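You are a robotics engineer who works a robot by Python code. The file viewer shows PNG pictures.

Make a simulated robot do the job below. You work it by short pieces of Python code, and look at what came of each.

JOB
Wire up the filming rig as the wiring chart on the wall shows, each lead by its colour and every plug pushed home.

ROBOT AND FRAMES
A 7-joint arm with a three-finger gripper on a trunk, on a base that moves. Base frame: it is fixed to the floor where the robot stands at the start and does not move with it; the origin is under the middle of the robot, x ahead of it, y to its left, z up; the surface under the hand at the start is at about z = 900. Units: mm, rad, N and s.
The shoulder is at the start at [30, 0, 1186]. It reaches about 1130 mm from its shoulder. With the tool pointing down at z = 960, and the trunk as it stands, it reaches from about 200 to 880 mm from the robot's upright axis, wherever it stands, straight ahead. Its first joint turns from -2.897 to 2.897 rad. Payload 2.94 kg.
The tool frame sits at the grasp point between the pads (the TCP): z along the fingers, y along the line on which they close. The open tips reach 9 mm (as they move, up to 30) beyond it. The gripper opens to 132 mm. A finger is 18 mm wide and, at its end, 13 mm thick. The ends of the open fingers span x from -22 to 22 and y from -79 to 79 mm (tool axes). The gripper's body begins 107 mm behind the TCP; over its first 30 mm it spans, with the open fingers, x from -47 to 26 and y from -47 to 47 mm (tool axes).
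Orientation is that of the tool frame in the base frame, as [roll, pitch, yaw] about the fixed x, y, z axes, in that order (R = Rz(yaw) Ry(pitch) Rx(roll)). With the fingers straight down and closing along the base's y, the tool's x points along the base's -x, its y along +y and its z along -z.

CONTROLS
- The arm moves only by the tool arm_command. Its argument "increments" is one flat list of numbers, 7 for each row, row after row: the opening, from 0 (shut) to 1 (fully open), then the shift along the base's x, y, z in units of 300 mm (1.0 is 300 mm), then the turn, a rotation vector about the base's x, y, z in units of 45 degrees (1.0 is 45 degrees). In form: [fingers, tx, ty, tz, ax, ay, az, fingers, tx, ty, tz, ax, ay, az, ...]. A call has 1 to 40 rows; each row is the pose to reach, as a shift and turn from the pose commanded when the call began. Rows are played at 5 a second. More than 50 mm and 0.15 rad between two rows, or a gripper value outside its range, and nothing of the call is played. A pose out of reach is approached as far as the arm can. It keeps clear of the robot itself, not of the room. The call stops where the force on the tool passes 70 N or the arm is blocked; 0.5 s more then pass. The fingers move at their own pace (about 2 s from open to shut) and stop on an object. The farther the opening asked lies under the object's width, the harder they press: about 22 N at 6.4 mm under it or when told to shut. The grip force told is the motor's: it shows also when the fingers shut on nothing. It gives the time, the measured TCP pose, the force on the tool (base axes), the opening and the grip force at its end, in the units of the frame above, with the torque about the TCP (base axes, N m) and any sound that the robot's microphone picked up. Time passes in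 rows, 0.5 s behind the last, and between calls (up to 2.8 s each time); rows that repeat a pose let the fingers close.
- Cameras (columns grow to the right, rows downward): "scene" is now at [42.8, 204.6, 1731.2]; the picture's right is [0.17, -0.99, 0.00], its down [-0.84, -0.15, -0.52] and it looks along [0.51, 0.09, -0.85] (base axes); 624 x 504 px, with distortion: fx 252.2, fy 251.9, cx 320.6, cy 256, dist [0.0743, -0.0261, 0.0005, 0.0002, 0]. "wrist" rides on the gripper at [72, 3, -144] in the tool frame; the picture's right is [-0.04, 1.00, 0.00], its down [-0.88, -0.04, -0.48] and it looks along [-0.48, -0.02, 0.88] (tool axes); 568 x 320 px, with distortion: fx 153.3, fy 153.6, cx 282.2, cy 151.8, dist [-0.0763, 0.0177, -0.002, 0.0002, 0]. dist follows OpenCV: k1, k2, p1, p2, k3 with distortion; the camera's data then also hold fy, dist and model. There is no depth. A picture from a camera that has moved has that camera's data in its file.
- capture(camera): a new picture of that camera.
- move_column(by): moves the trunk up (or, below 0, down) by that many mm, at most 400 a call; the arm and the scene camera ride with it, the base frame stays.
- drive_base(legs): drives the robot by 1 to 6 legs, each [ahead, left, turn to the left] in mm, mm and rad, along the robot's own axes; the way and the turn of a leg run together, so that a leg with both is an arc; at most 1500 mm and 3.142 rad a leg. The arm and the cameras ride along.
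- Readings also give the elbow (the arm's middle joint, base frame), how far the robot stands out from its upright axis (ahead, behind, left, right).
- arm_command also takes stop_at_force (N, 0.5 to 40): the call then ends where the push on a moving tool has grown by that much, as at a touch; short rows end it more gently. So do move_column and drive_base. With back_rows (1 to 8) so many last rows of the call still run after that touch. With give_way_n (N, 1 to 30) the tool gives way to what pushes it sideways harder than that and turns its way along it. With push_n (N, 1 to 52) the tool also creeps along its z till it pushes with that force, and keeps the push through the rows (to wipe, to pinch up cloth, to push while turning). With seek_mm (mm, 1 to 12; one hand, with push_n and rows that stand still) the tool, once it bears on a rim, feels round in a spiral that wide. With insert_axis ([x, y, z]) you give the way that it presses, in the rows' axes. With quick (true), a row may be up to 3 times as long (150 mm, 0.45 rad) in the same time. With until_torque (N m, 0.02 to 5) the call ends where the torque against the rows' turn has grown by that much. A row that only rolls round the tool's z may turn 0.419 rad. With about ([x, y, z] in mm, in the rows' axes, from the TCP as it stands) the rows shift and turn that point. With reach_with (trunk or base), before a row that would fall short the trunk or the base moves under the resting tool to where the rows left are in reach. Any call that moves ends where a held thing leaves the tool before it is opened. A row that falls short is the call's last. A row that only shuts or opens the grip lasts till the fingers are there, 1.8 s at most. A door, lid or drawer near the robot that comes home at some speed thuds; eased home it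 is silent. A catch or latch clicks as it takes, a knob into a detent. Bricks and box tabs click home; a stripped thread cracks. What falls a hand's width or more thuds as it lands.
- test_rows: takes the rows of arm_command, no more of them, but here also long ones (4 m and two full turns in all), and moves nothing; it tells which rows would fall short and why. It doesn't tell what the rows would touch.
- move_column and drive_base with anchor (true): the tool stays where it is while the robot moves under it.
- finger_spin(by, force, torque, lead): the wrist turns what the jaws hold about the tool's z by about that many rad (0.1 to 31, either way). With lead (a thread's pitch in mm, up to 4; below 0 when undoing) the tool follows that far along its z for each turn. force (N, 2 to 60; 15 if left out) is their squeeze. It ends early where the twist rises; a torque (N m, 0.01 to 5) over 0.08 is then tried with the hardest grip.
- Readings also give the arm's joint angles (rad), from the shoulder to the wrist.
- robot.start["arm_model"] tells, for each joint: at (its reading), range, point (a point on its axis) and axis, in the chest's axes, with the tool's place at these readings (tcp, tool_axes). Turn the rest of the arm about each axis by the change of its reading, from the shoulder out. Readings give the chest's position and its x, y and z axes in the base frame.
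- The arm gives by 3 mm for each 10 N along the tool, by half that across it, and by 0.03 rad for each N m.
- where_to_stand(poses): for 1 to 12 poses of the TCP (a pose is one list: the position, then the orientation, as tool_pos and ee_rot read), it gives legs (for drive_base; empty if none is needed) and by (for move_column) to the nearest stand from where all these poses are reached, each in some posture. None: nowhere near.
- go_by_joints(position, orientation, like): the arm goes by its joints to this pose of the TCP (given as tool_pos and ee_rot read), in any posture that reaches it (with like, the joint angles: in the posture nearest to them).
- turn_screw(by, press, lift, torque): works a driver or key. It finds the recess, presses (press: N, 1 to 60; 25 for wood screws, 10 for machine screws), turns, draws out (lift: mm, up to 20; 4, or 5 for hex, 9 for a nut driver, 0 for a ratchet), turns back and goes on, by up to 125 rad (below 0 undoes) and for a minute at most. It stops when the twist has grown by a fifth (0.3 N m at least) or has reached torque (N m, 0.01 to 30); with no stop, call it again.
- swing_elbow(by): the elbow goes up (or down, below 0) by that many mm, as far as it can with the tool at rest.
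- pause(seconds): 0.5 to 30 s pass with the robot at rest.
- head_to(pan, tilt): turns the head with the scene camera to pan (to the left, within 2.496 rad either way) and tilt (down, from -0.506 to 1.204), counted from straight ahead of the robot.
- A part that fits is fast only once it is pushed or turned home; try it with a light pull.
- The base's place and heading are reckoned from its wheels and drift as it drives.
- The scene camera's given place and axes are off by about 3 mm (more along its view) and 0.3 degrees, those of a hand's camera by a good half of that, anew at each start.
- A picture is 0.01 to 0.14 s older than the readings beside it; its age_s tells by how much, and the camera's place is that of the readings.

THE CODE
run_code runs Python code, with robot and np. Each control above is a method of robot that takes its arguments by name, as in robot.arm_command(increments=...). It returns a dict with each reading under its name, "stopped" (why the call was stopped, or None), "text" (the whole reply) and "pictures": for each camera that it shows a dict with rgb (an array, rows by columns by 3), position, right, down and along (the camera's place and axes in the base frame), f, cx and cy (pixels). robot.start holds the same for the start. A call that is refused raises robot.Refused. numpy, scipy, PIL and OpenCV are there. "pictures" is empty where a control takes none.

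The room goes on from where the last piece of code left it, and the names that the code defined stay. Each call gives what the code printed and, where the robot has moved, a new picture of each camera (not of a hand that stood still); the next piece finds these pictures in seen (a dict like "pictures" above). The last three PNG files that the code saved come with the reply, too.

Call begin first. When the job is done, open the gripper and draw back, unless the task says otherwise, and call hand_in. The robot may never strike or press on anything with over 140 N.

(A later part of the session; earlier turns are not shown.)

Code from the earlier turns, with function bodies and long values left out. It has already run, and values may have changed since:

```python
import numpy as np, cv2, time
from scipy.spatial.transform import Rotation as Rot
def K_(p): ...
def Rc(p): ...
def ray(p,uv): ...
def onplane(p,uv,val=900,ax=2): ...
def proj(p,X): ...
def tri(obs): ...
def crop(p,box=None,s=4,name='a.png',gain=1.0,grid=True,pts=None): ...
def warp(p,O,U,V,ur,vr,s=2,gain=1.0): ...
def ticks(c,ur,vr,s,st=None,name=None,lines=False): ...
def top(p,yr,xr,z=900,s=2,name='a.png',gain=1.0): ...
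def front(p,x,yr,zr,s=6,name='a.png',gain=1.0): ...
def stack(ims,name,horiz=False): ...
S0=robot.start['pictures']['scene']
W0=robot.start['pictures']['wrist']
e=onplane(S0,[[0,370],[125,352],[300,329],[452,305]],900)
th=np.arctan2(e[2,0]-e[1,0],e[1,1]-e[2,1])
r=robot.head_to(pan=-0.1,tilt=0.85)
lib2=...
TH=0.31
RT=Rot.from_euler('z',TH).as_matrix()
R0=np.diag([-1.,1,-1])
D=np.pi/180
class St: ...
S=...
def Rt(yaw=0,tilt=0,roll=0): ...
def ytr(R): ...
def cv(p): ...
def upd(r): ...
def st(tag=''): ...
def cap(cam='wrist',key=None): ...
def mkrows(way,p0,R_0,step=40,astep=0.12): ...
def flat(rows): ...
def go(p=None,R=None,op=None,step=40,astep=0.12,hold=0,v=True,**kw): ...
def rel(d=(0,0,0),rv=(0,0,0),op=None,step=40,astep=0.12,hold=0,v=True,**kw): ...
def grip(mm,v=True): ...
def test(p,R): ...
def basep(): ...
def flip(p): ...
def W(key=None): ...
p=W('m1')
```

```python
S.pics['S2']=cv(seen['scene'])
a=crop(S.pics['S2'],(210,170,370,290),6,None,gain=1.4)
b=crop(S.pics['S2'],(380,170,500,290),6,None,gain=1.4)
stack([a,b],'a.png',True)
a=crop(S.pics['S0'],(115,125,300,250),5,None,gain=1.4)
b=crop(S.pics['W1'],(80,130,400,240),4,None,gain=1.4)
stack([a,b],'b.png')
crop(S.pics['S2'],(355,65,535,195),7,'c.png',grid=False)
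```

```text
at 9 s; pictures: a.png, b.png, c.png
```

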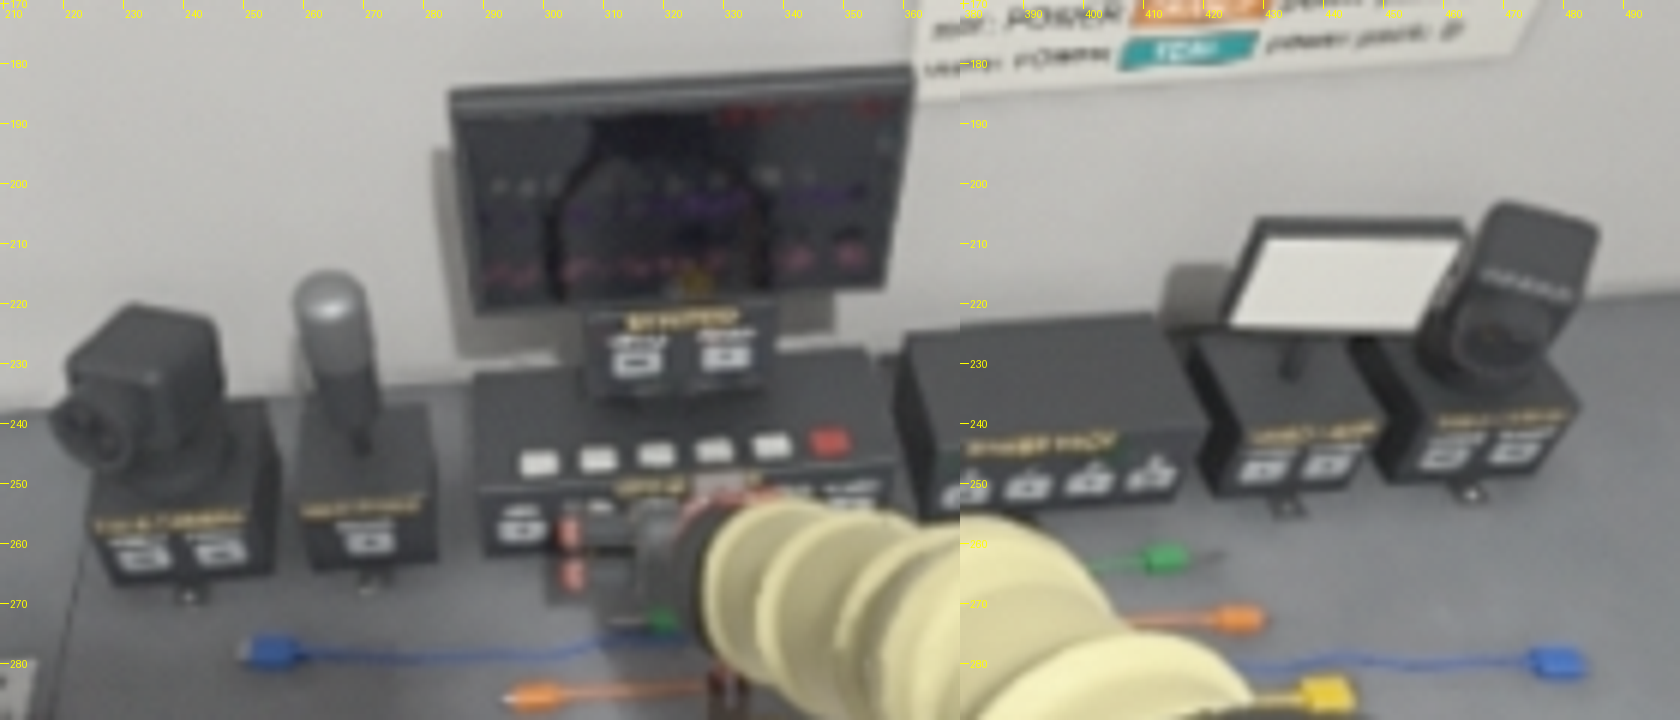

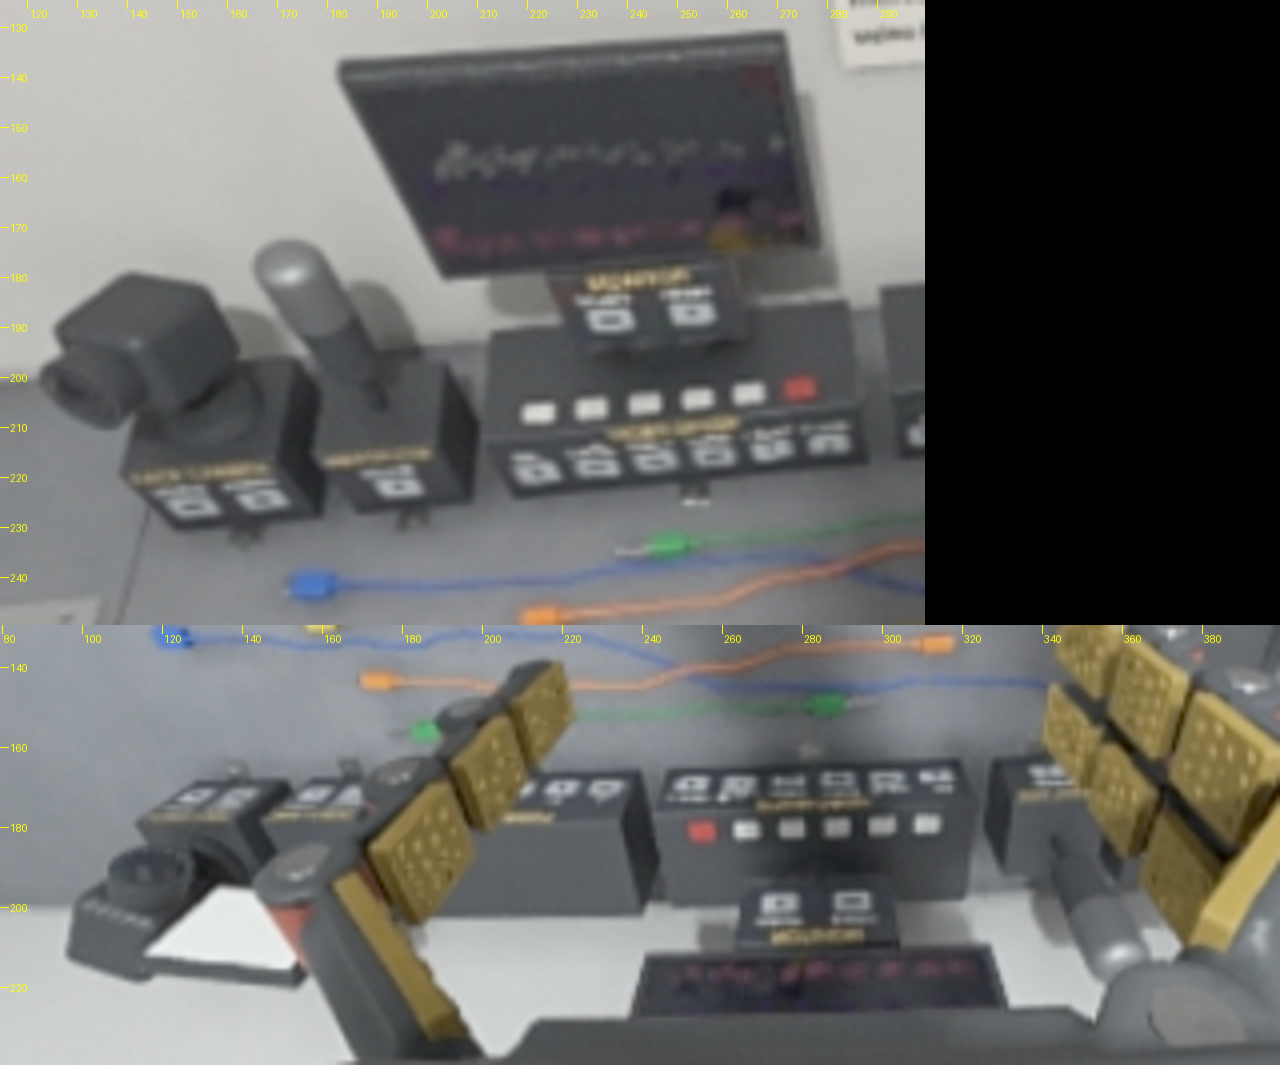

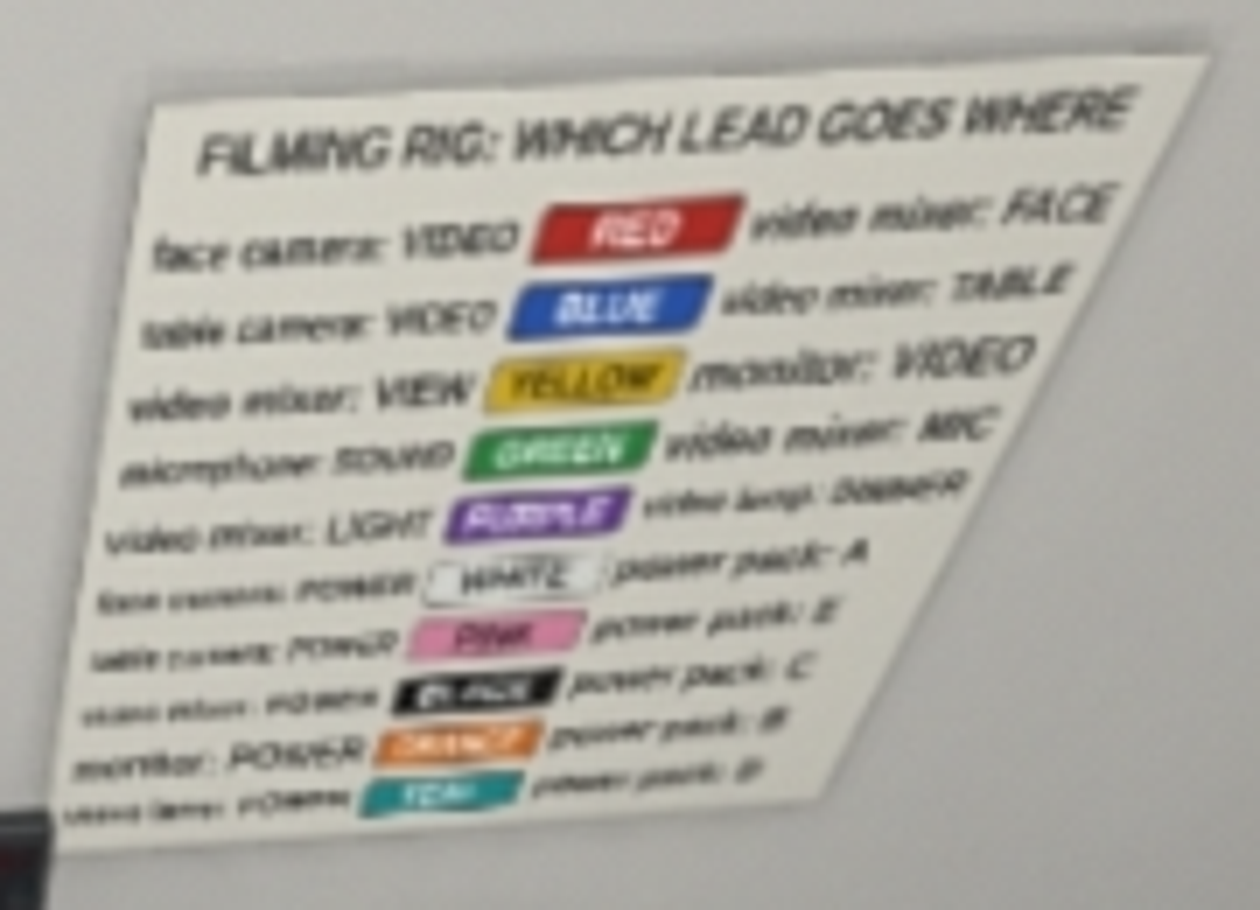

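```python
P=S.pics
print('lens',tri([(P['S0'],(131.5,202)),(P['S2'],(224.5,241))]))
print('mon TL',tri([(P['S0'],(182.5,139.5)),(P['S2'],(284.5,187))]))
print('mon BL',tri([(P['S0'],(203,180)),(P['S2'],(289,221.5)),(P['W1'],(327,209.5))]))
print('mon vid',tri([(P['S0'],(236.4,188.4)),(P['S2'],(315.7,229.8)),(P['W1'],(292.3,198.3)),(P['m1'],(264.3,121.8))]))
print('mic',tri([(P['S0'],(172,178)),(P['S2'],(264,219.5))]))
print('tablecam lens',tri([(P['S2'],(467.5,226)),(P['W1'],(116,190))]))
print('lamp BL',tri([(P['S2'],(424.5,223.5)),(P['m1'],(510,121))]))
for v in (250,100,-50,-180):
    go([725,v,975],Rt(0,30),step=30)
    W('v%d'%v); print(S.r['joint angles'])
stack([crop(P['v%d'%v],(0,60,568,320),2.7,None,gain=1.2) for v in (250,100)],'a.png')
stack([crop(P['v%d'%v],(0,60,568,320),2.7,None,gain=1.2) for v in (-50,-180)],'b.png')
```

```text
lens (array([ 811.32906512,  740.77004021, 1059.95344943]), [array([0.1, 0.7]), array([-0. , -0.6])])
mon TL (array([ 866.36938266,  499.39911757, 1241.48252113]), [array([0.1, 0.4]), array([-0. , -0.4])])
mon BL (array([ 857.31023651,  498.57312333, 1089.95655857]), [array([0.1, 1. ]), array([0. , 0.7]), array([0. , 2.1])])
mon vid (array([ 856.67864005,  396.41023252, 1038.43801801]), [array([0.5, 1.2]), array([-0. ,  0.6]), array([0.5, 1.9]), array([ 0.3, -0.4])])
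mic (array([ 851.42801591,  588.6398983 , 1116.62512028]), [array([0.1, 0.2]), array([-0. , -0.2])])
tablecam lens (array([ 784.9733728 , -181.6266211 , 1065.52181266]), [array([-0.2,  1.5]), array([-0.8,  1.8])])
lamp BL (array([ 856.01094385,  -55.86857253, 1031.31235144]), [array([0.5, 0.7]), array([-3. , -0.8])])
go p [727.2 250.2 973.3] ytr [-6.000e-02  3.025e+01  3.000e-02] F [ 0.1  1.7 -0.8] T [-0.01 -0.01  0.04] op 132.1 gf 0.0 | joints allow a turn about the tool's z of: [2.443, -5.76]
[0.035, 0.421, 0.195, 1.998, -1.293, -0.019, 1.265]
go p [723.4  99.6 974.7] ytr [ 0.54 30.08  0.08] F [-0.1 -0.2  0.6] T [0.02 0.04 0.  ] op 132.1 gf 0.0 | joints allow a turn about the tool's z of: [1.396, -5.411]
[0.325, 0.616, -0.124, 2.098, -1.838, -0.171, 1.553]
go p [725.1 -50.3 975.8] ytr [-0.15 30.02  0.08] F [ 0.1  0.2 -0.8] T [ 0.02 -0.02 -0.01] op 132.1 gf 0.0 | joints allow a turn about the tool's z of: [1.222, -4.712]
[0.564, 0.724, -0.15, 1.911, -2.187, -0.335, 1.716]
go p [ 726.8 -177.8  975.7] ytr [-0.15 30.02  0.08] F [-0.2  0.7  0.6] T [-0.01  0.    0.  ] op 132.1 gf 0.0 | joints allow a turn about the tool's z of: [1.047, -4.712]
[0.724, 0.86, -0.171, 1.662, -2.379, -0.503, 1.794]
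at 17 s; pictures: scene, wrist, a.png, b.png
```

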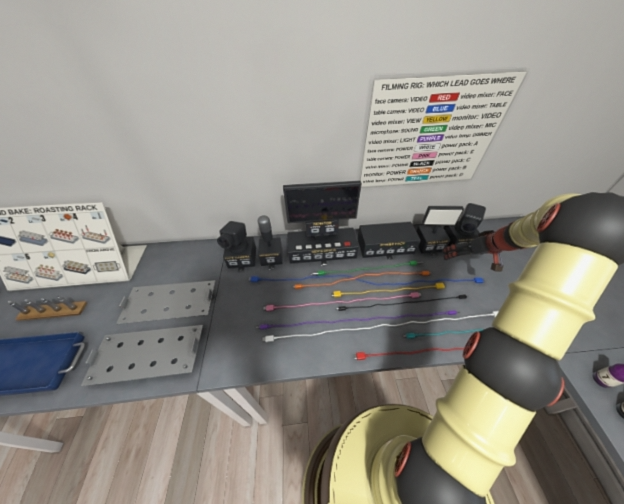

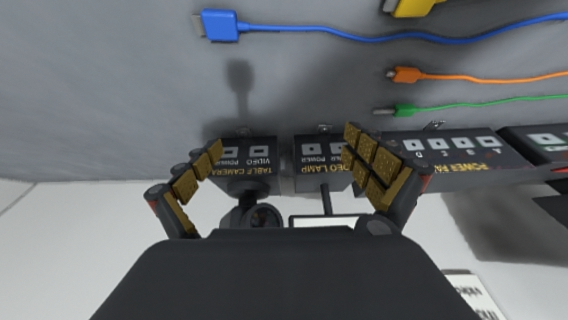

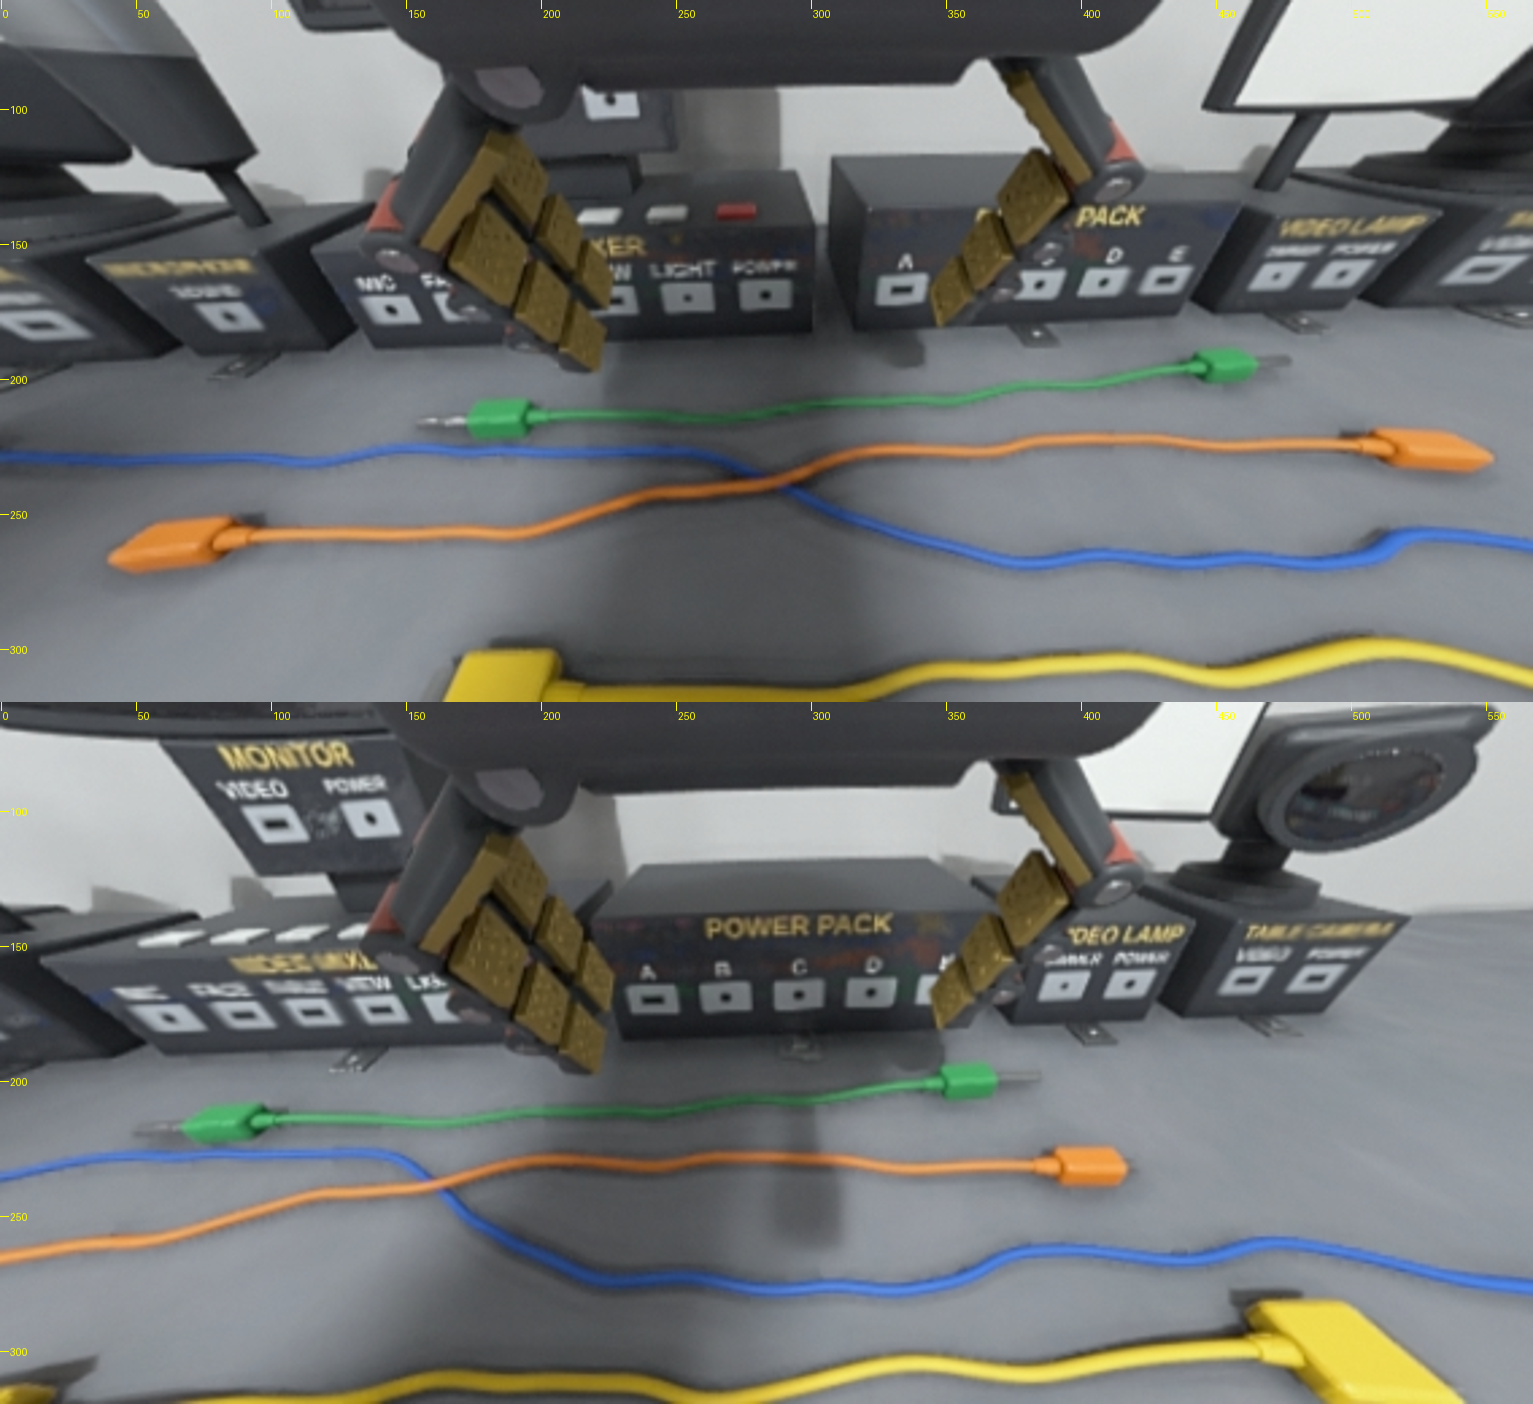

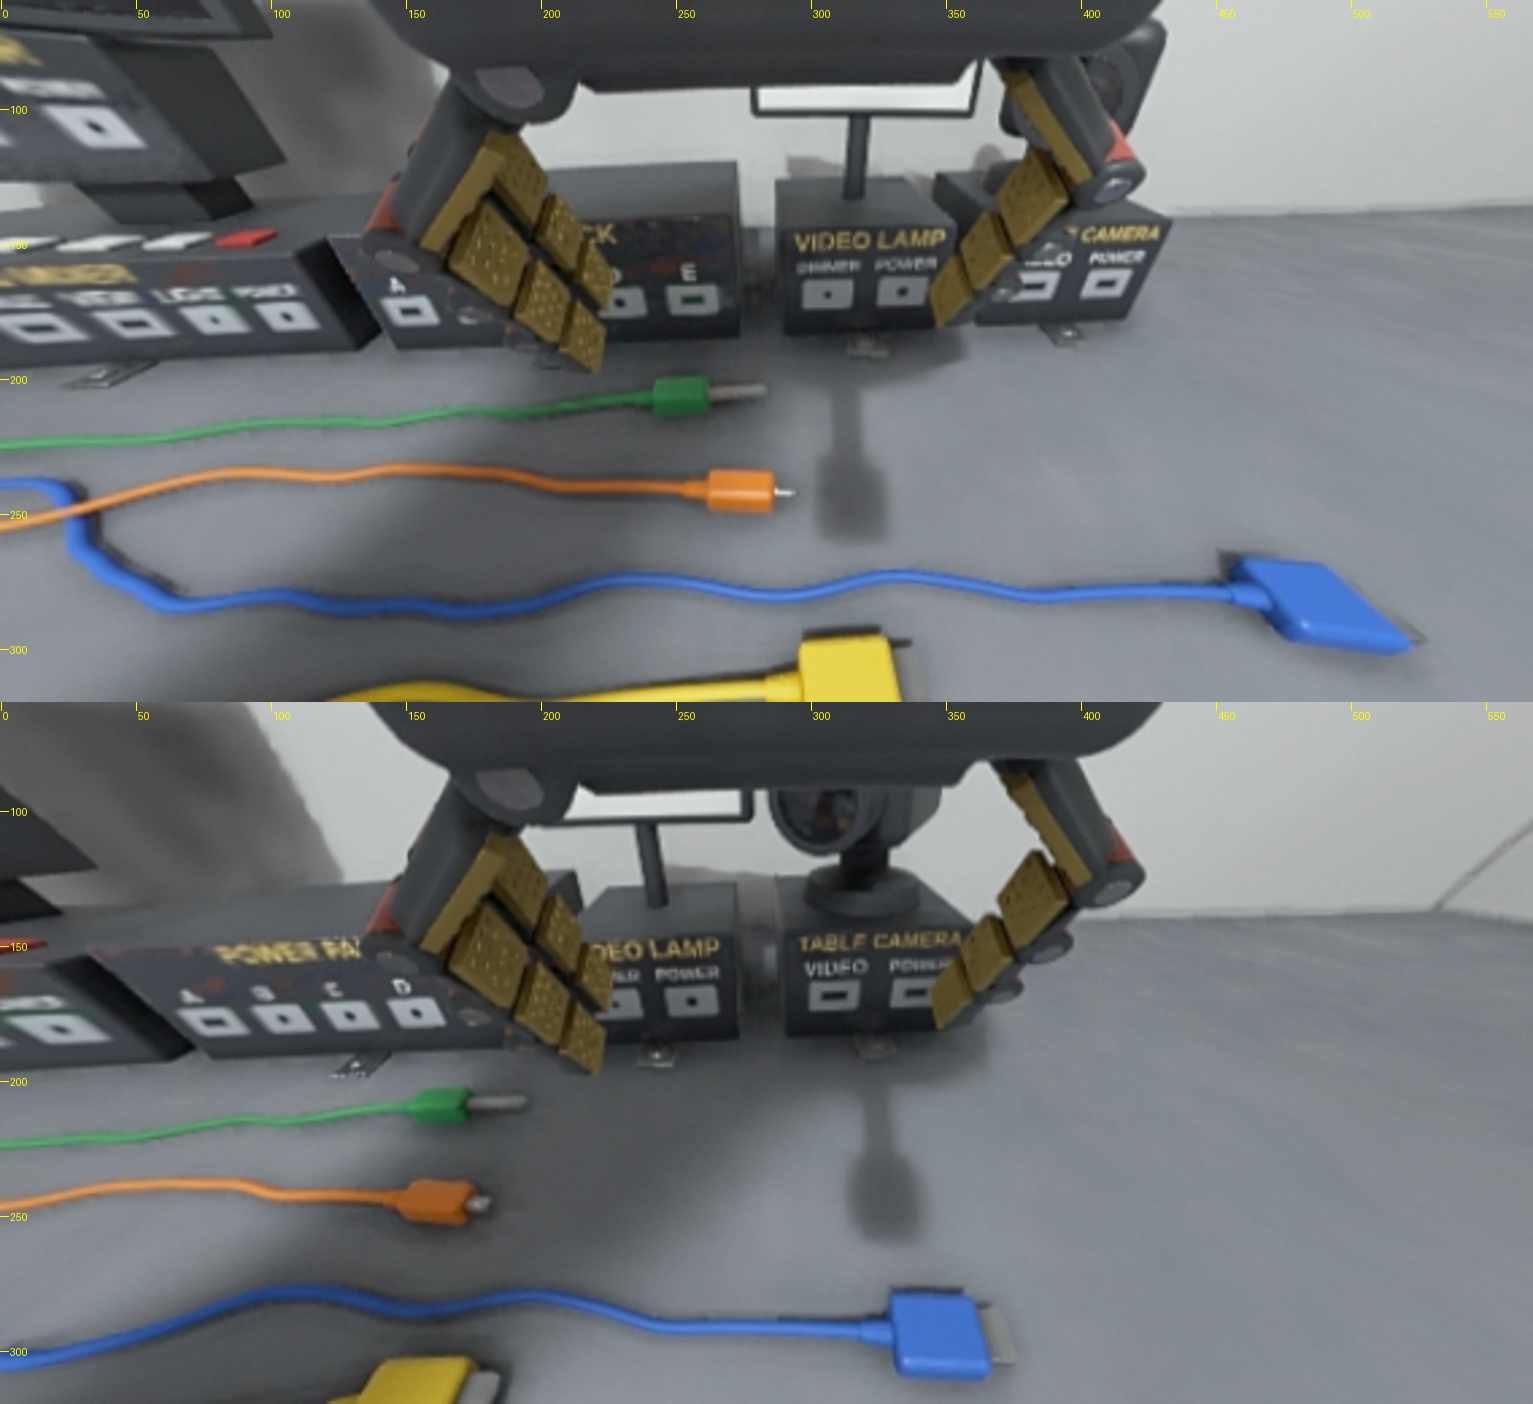

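```python
go([690,-180,1060],Rt(0,45),step=30); W('r1')
go([690,-60,1060],Rt(0,45),step=30); W('r2')
go([690,200,1060],Rt(0,45),step=35); W('r3')
go([690,500,1060],Rt(0,45),step=35); W('r4')
go([690,690,1060],Rt(0,45),step=35); W('r5')
for v in (690,600,490):
    go([725,v,975],Rt(0,30),step=30)
    W('v%d'%v); print(S.r['joint angles'])
stack([crop(P[k],(0,40,568,300),2.7,None,gain=1.2) for k in ('r1','r2')],'a.png')
stack([crop(P[k],(0,40,568,300),2.7,None,gain=1.2) for k in ('r4','r5')],'b.png')
stack([crop(P['v%d'%v],(0,60,568,320),2.7,None,gain=1.2) for v in (690,490)],'c.png')
```

```text
go p [ 687.7 -180.  1059.6] ytr [-0.26 45.09 -0.35] F [-0.3  0.3 -0.7] T [-0.02  0.01 -0.02] op 132.1 gf 0.1 | joints allow a turn about the tool's z of: [1.745, -4.189]
go p [ 691.4  -64.  1061.1] ytr [ 0.08 45.09  0.1 ] F [ 0.1 -1.5 -0.3] T [0.01 0.04 0.  ] op 132.1 gf 0.0 | joints allow a turn about the tool's z of: [1.92, -4.014]
go p [ 689.7  202.3 1059.4] ytr [1.200e-01 4.498e+01 2.000e-02] F [ 0.4 -1.2  0.4] T [ 0.02 -0.03 -0.01] op 132.1 gf 0.1 | joints allow a turn about the tool's z of: [2.618, -5.585]
go p [ 690.8  500.3 1058.9] ytr [ 7.000e-02  4.515e+01 -2.000e-02] F [-0.2  0.2 -0.3] T [-0.01 -0.02  0.01] op 132.1 gf 0.1 | joints allow a turn about the tool's z of: [4.887, -2.094]
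go p [ 689.2  692.6 1060. ] ytr [-0.46 44.69 -0.27] F [-0.4  0.5 -0.8] T [ 0.02 -0.02  0.  ] op 132.1 gf 0.0 | joints allow a turn about the tool's z of: [4.189, -1.745]
go p [725.5 688.3 974.3] ytr [ 0.28 30.02  0.33] F [0.1 0.7 0.9] T [-0.01  0.01  0.  ] op 132.1 gf 0.0 | joints allow a turn about the tool's z of: [4.712, -1.222]
[-0.695, 0.787, -0.086, 1.682, 2.339, -0.456, -1.773]
go p [725.3 600.8 975.9] ytr [ 2.000e-02  3.025e+01 -1.300e-01] F [-0.3  0.2 -1. ] T [-0.02 -0.    0.  ] op 132.1 gf 0.1 | joints allow a turn about the tool's z of: [4.887, -1.222]
[-0.585, 0.674, -0.033, 1.827, 2.208, -0.353, -1.719]
go p [724.7 488.8 973.8] ytr [ 0.19 29.62  0.18] F [ 0.3 -0.2 -0.2] T [-0.01 -0.03  0.02] op 132.1 gf 0.1 | joints allow a turn about the tool's z of: [5.236, -1.222]
[-0.412, 0.569, 0.023, 1.957, 2.068, -0.223, -1.717]
at 32 s; pictures: scene, wrist, a.png, b.png, c.png
```

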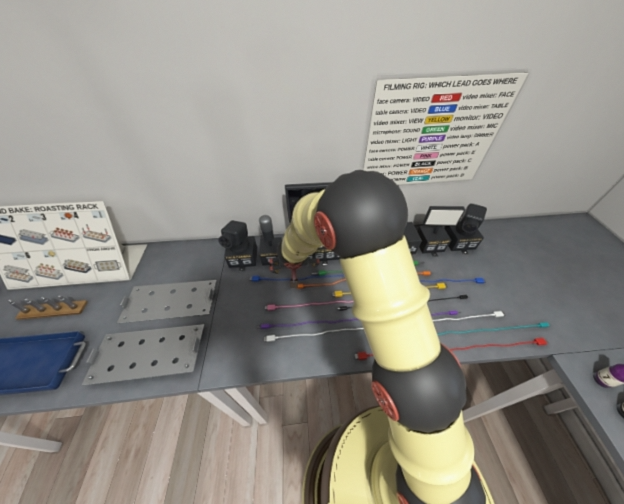

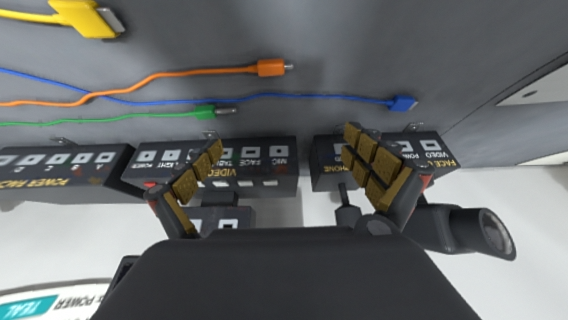

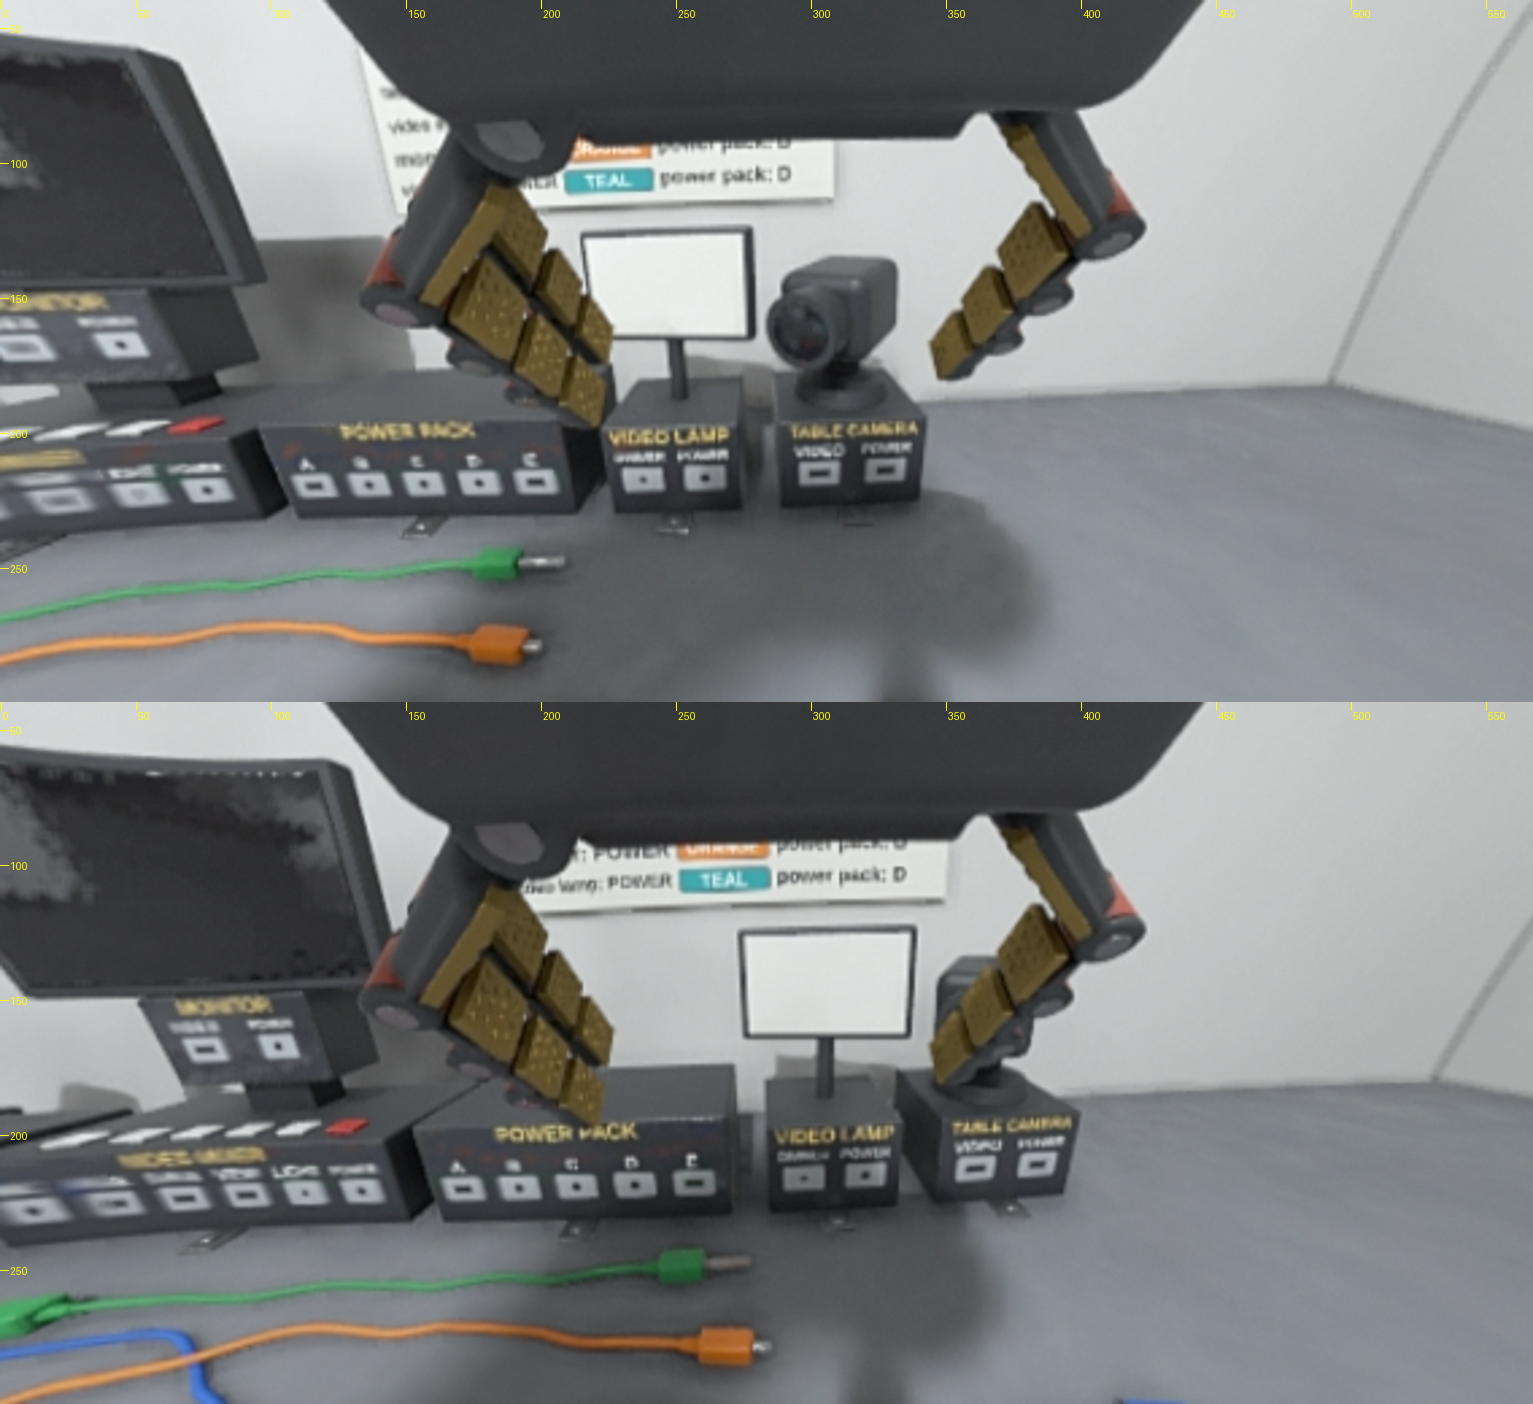

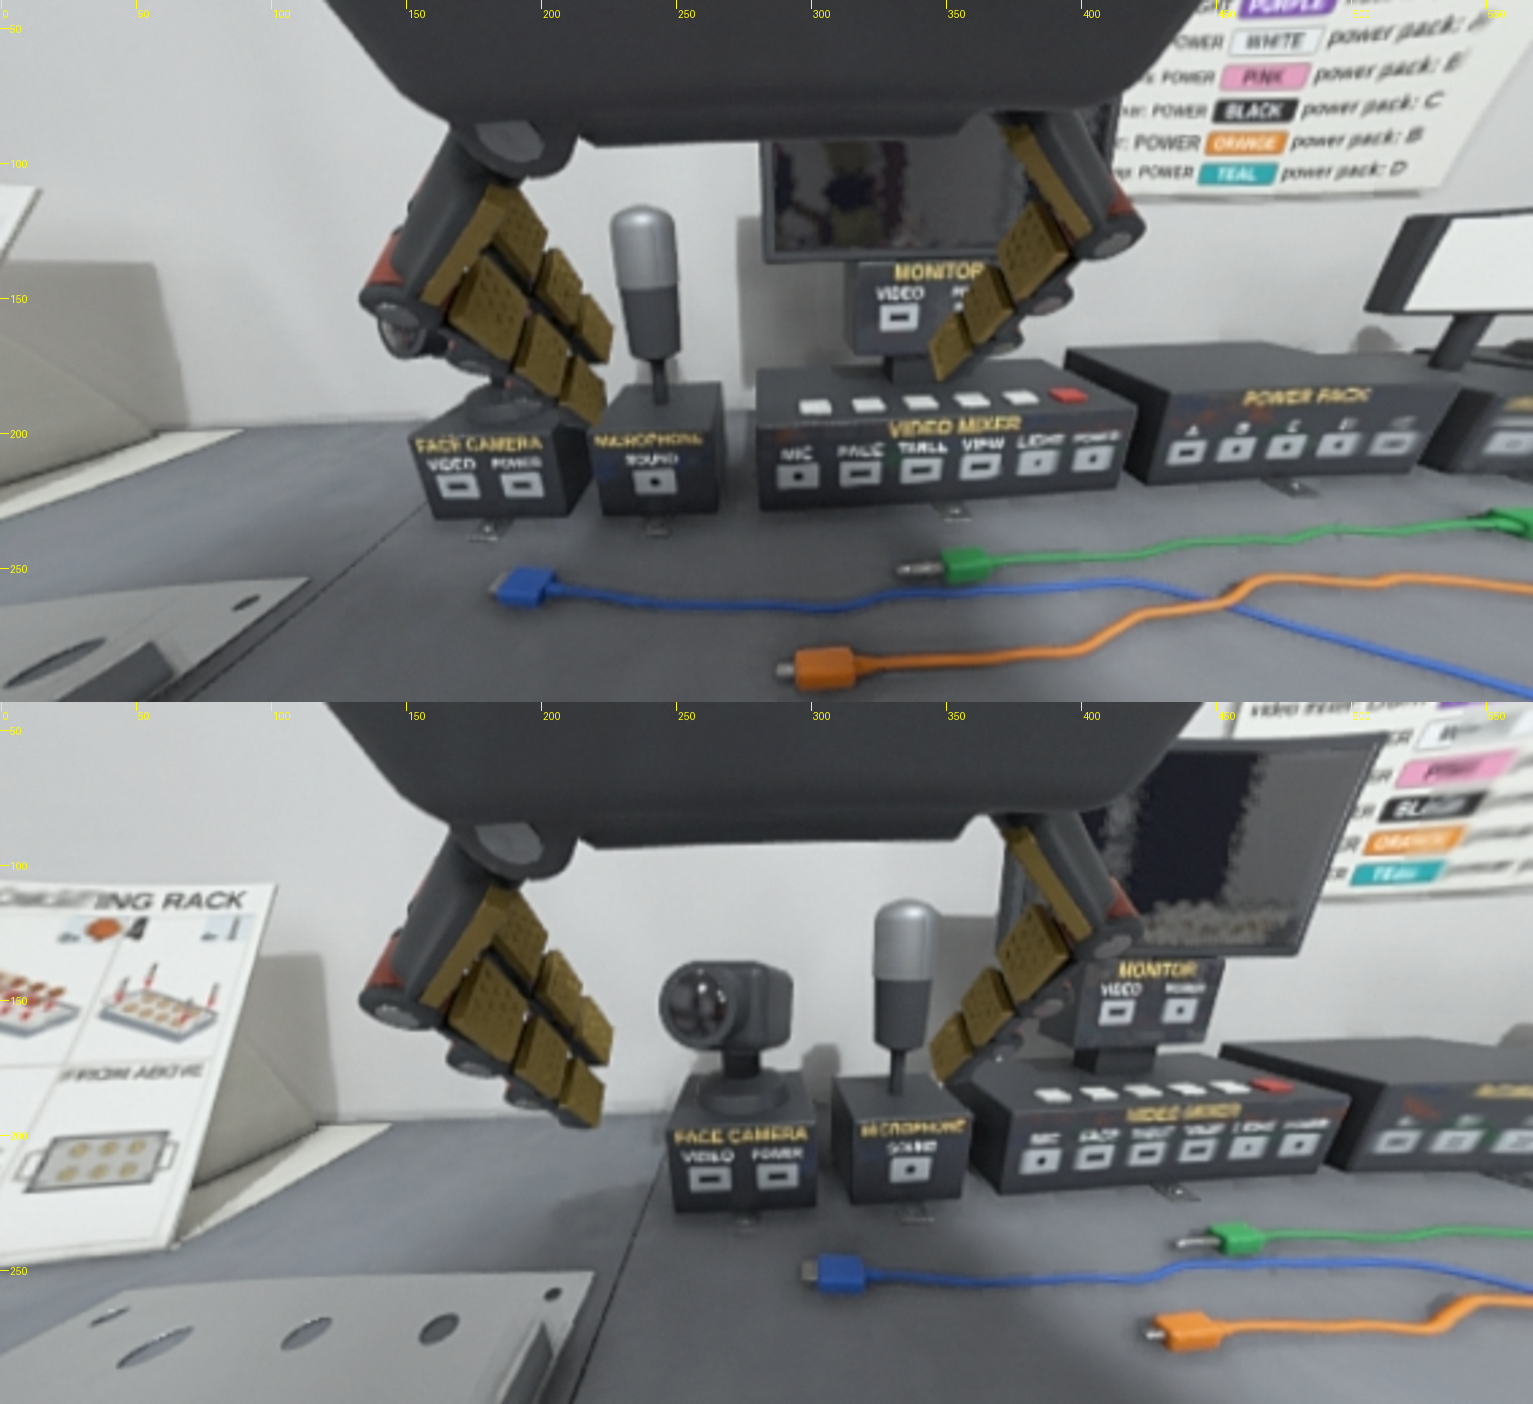

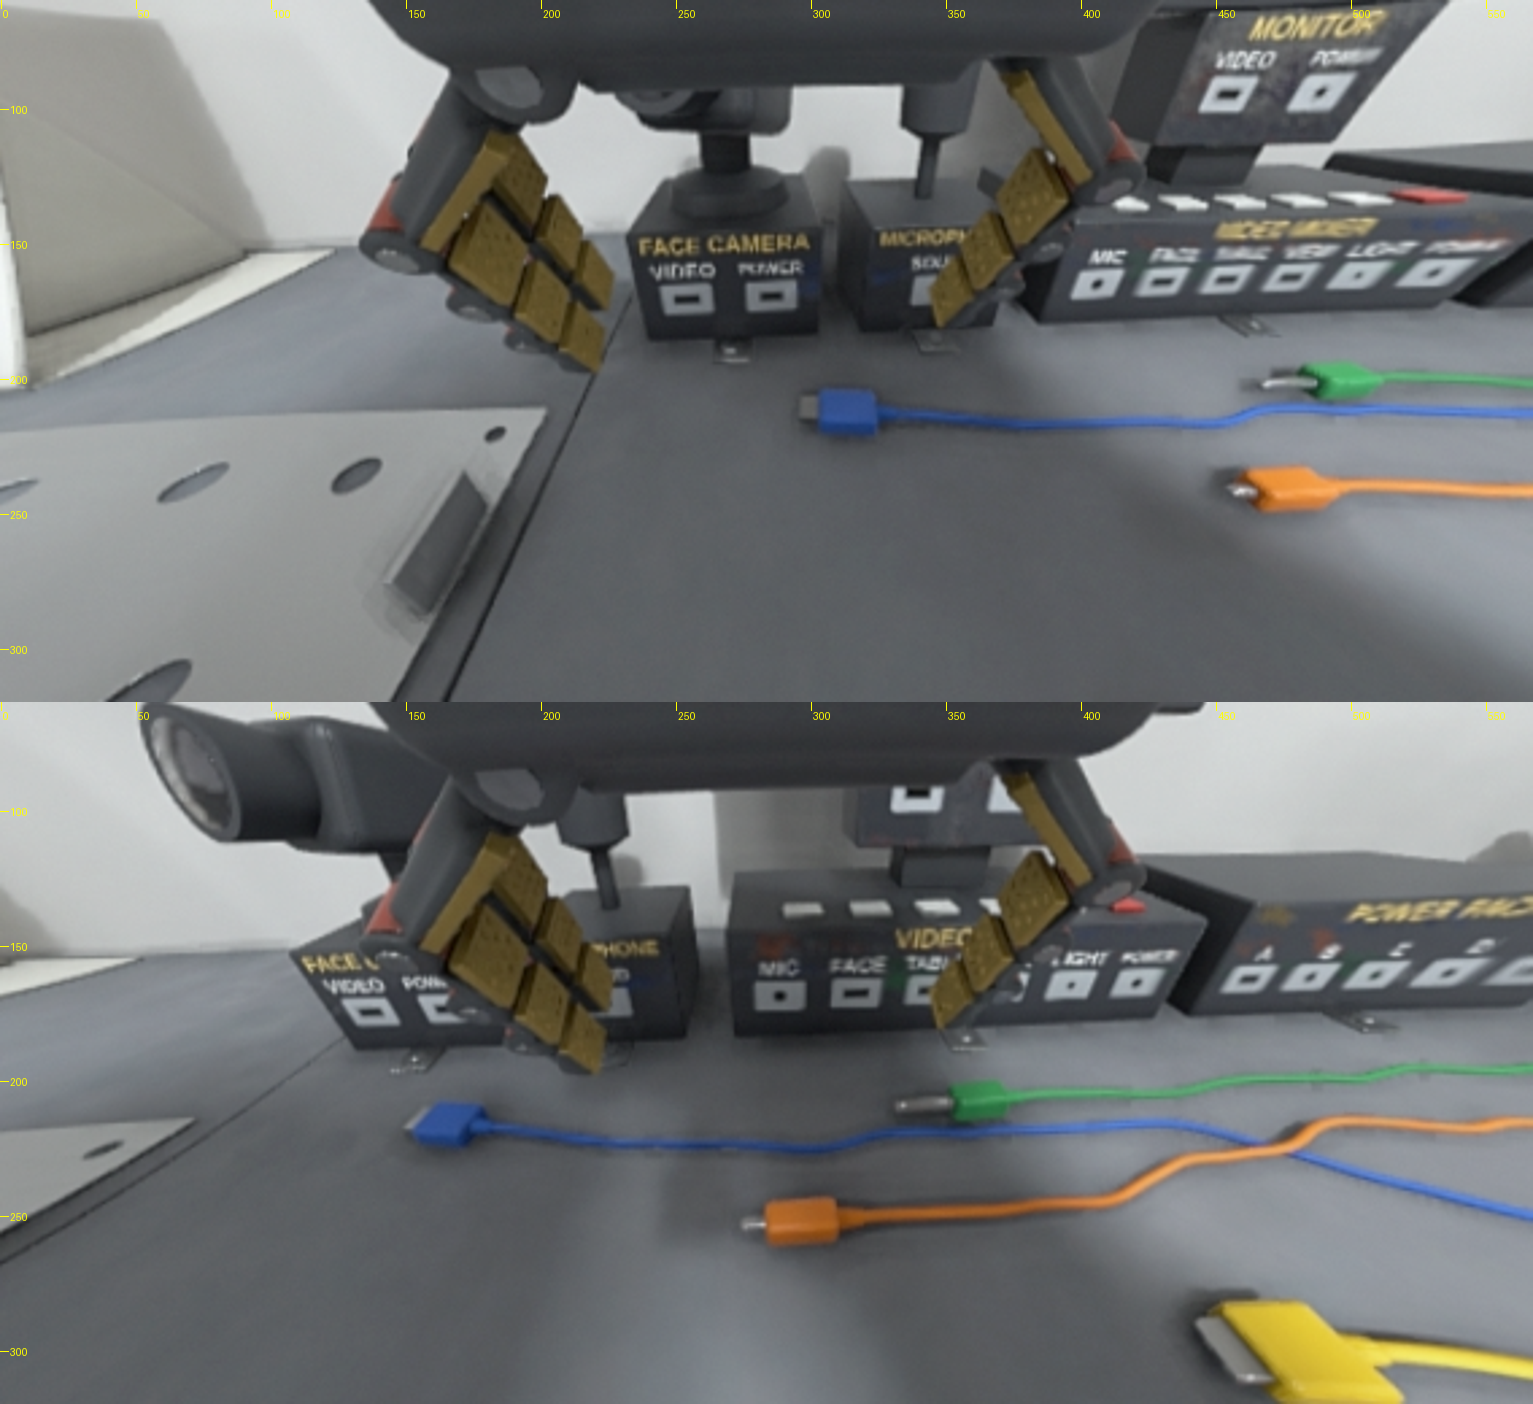

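```python
a=front(P['v690'],810,(800,480),(980,890),4.5,None,gain=1.2)
b=front(P['v600'],810,(800,480),(980,890),4.5,None,gain=1.2)
c=front(P['v100'],810,(230,-90),(990,890),4.5,None,gain=1.2)
stack([a,b,c],'a.png')
a=front(P['v-50'],810,(30,-290),(980,890),4.5,None,gain=1.2)
b=front(P['v-180'],810,(30,-290),(980,890),4.5,None,gain=1.2)
c=front(P['m1'],857,(530,210),(1100,990),4.5,None,gain=1.2)
stack([a,b,c],'b.png')
print('tablecam lens',tri([(P['r1'],(296.5,161)),(P['v100'],(508,91)),(P['v-180'],(300,95))]))
print('facecam lens',tri([(P['r5'],(257,152)),(P['v490'],(70.5,88)),(P['r4'],(150,158))]))
```

```text
tablecam lens (array([ 794.71541918, -202.43888579, 1044.61721317]), [array([-1.3, -0.2]), array([-1. ,  1.6]), array([ 1.9, -1.4])])
facecam lens (array([ 789.5121119 ,  733.81818054, 1062.69500322]), [array([0.4, 0.1]), array([3.2, 0.7]), array([-1.8, -0.3])])
at 32 s; pictures: a.png, b.png
```

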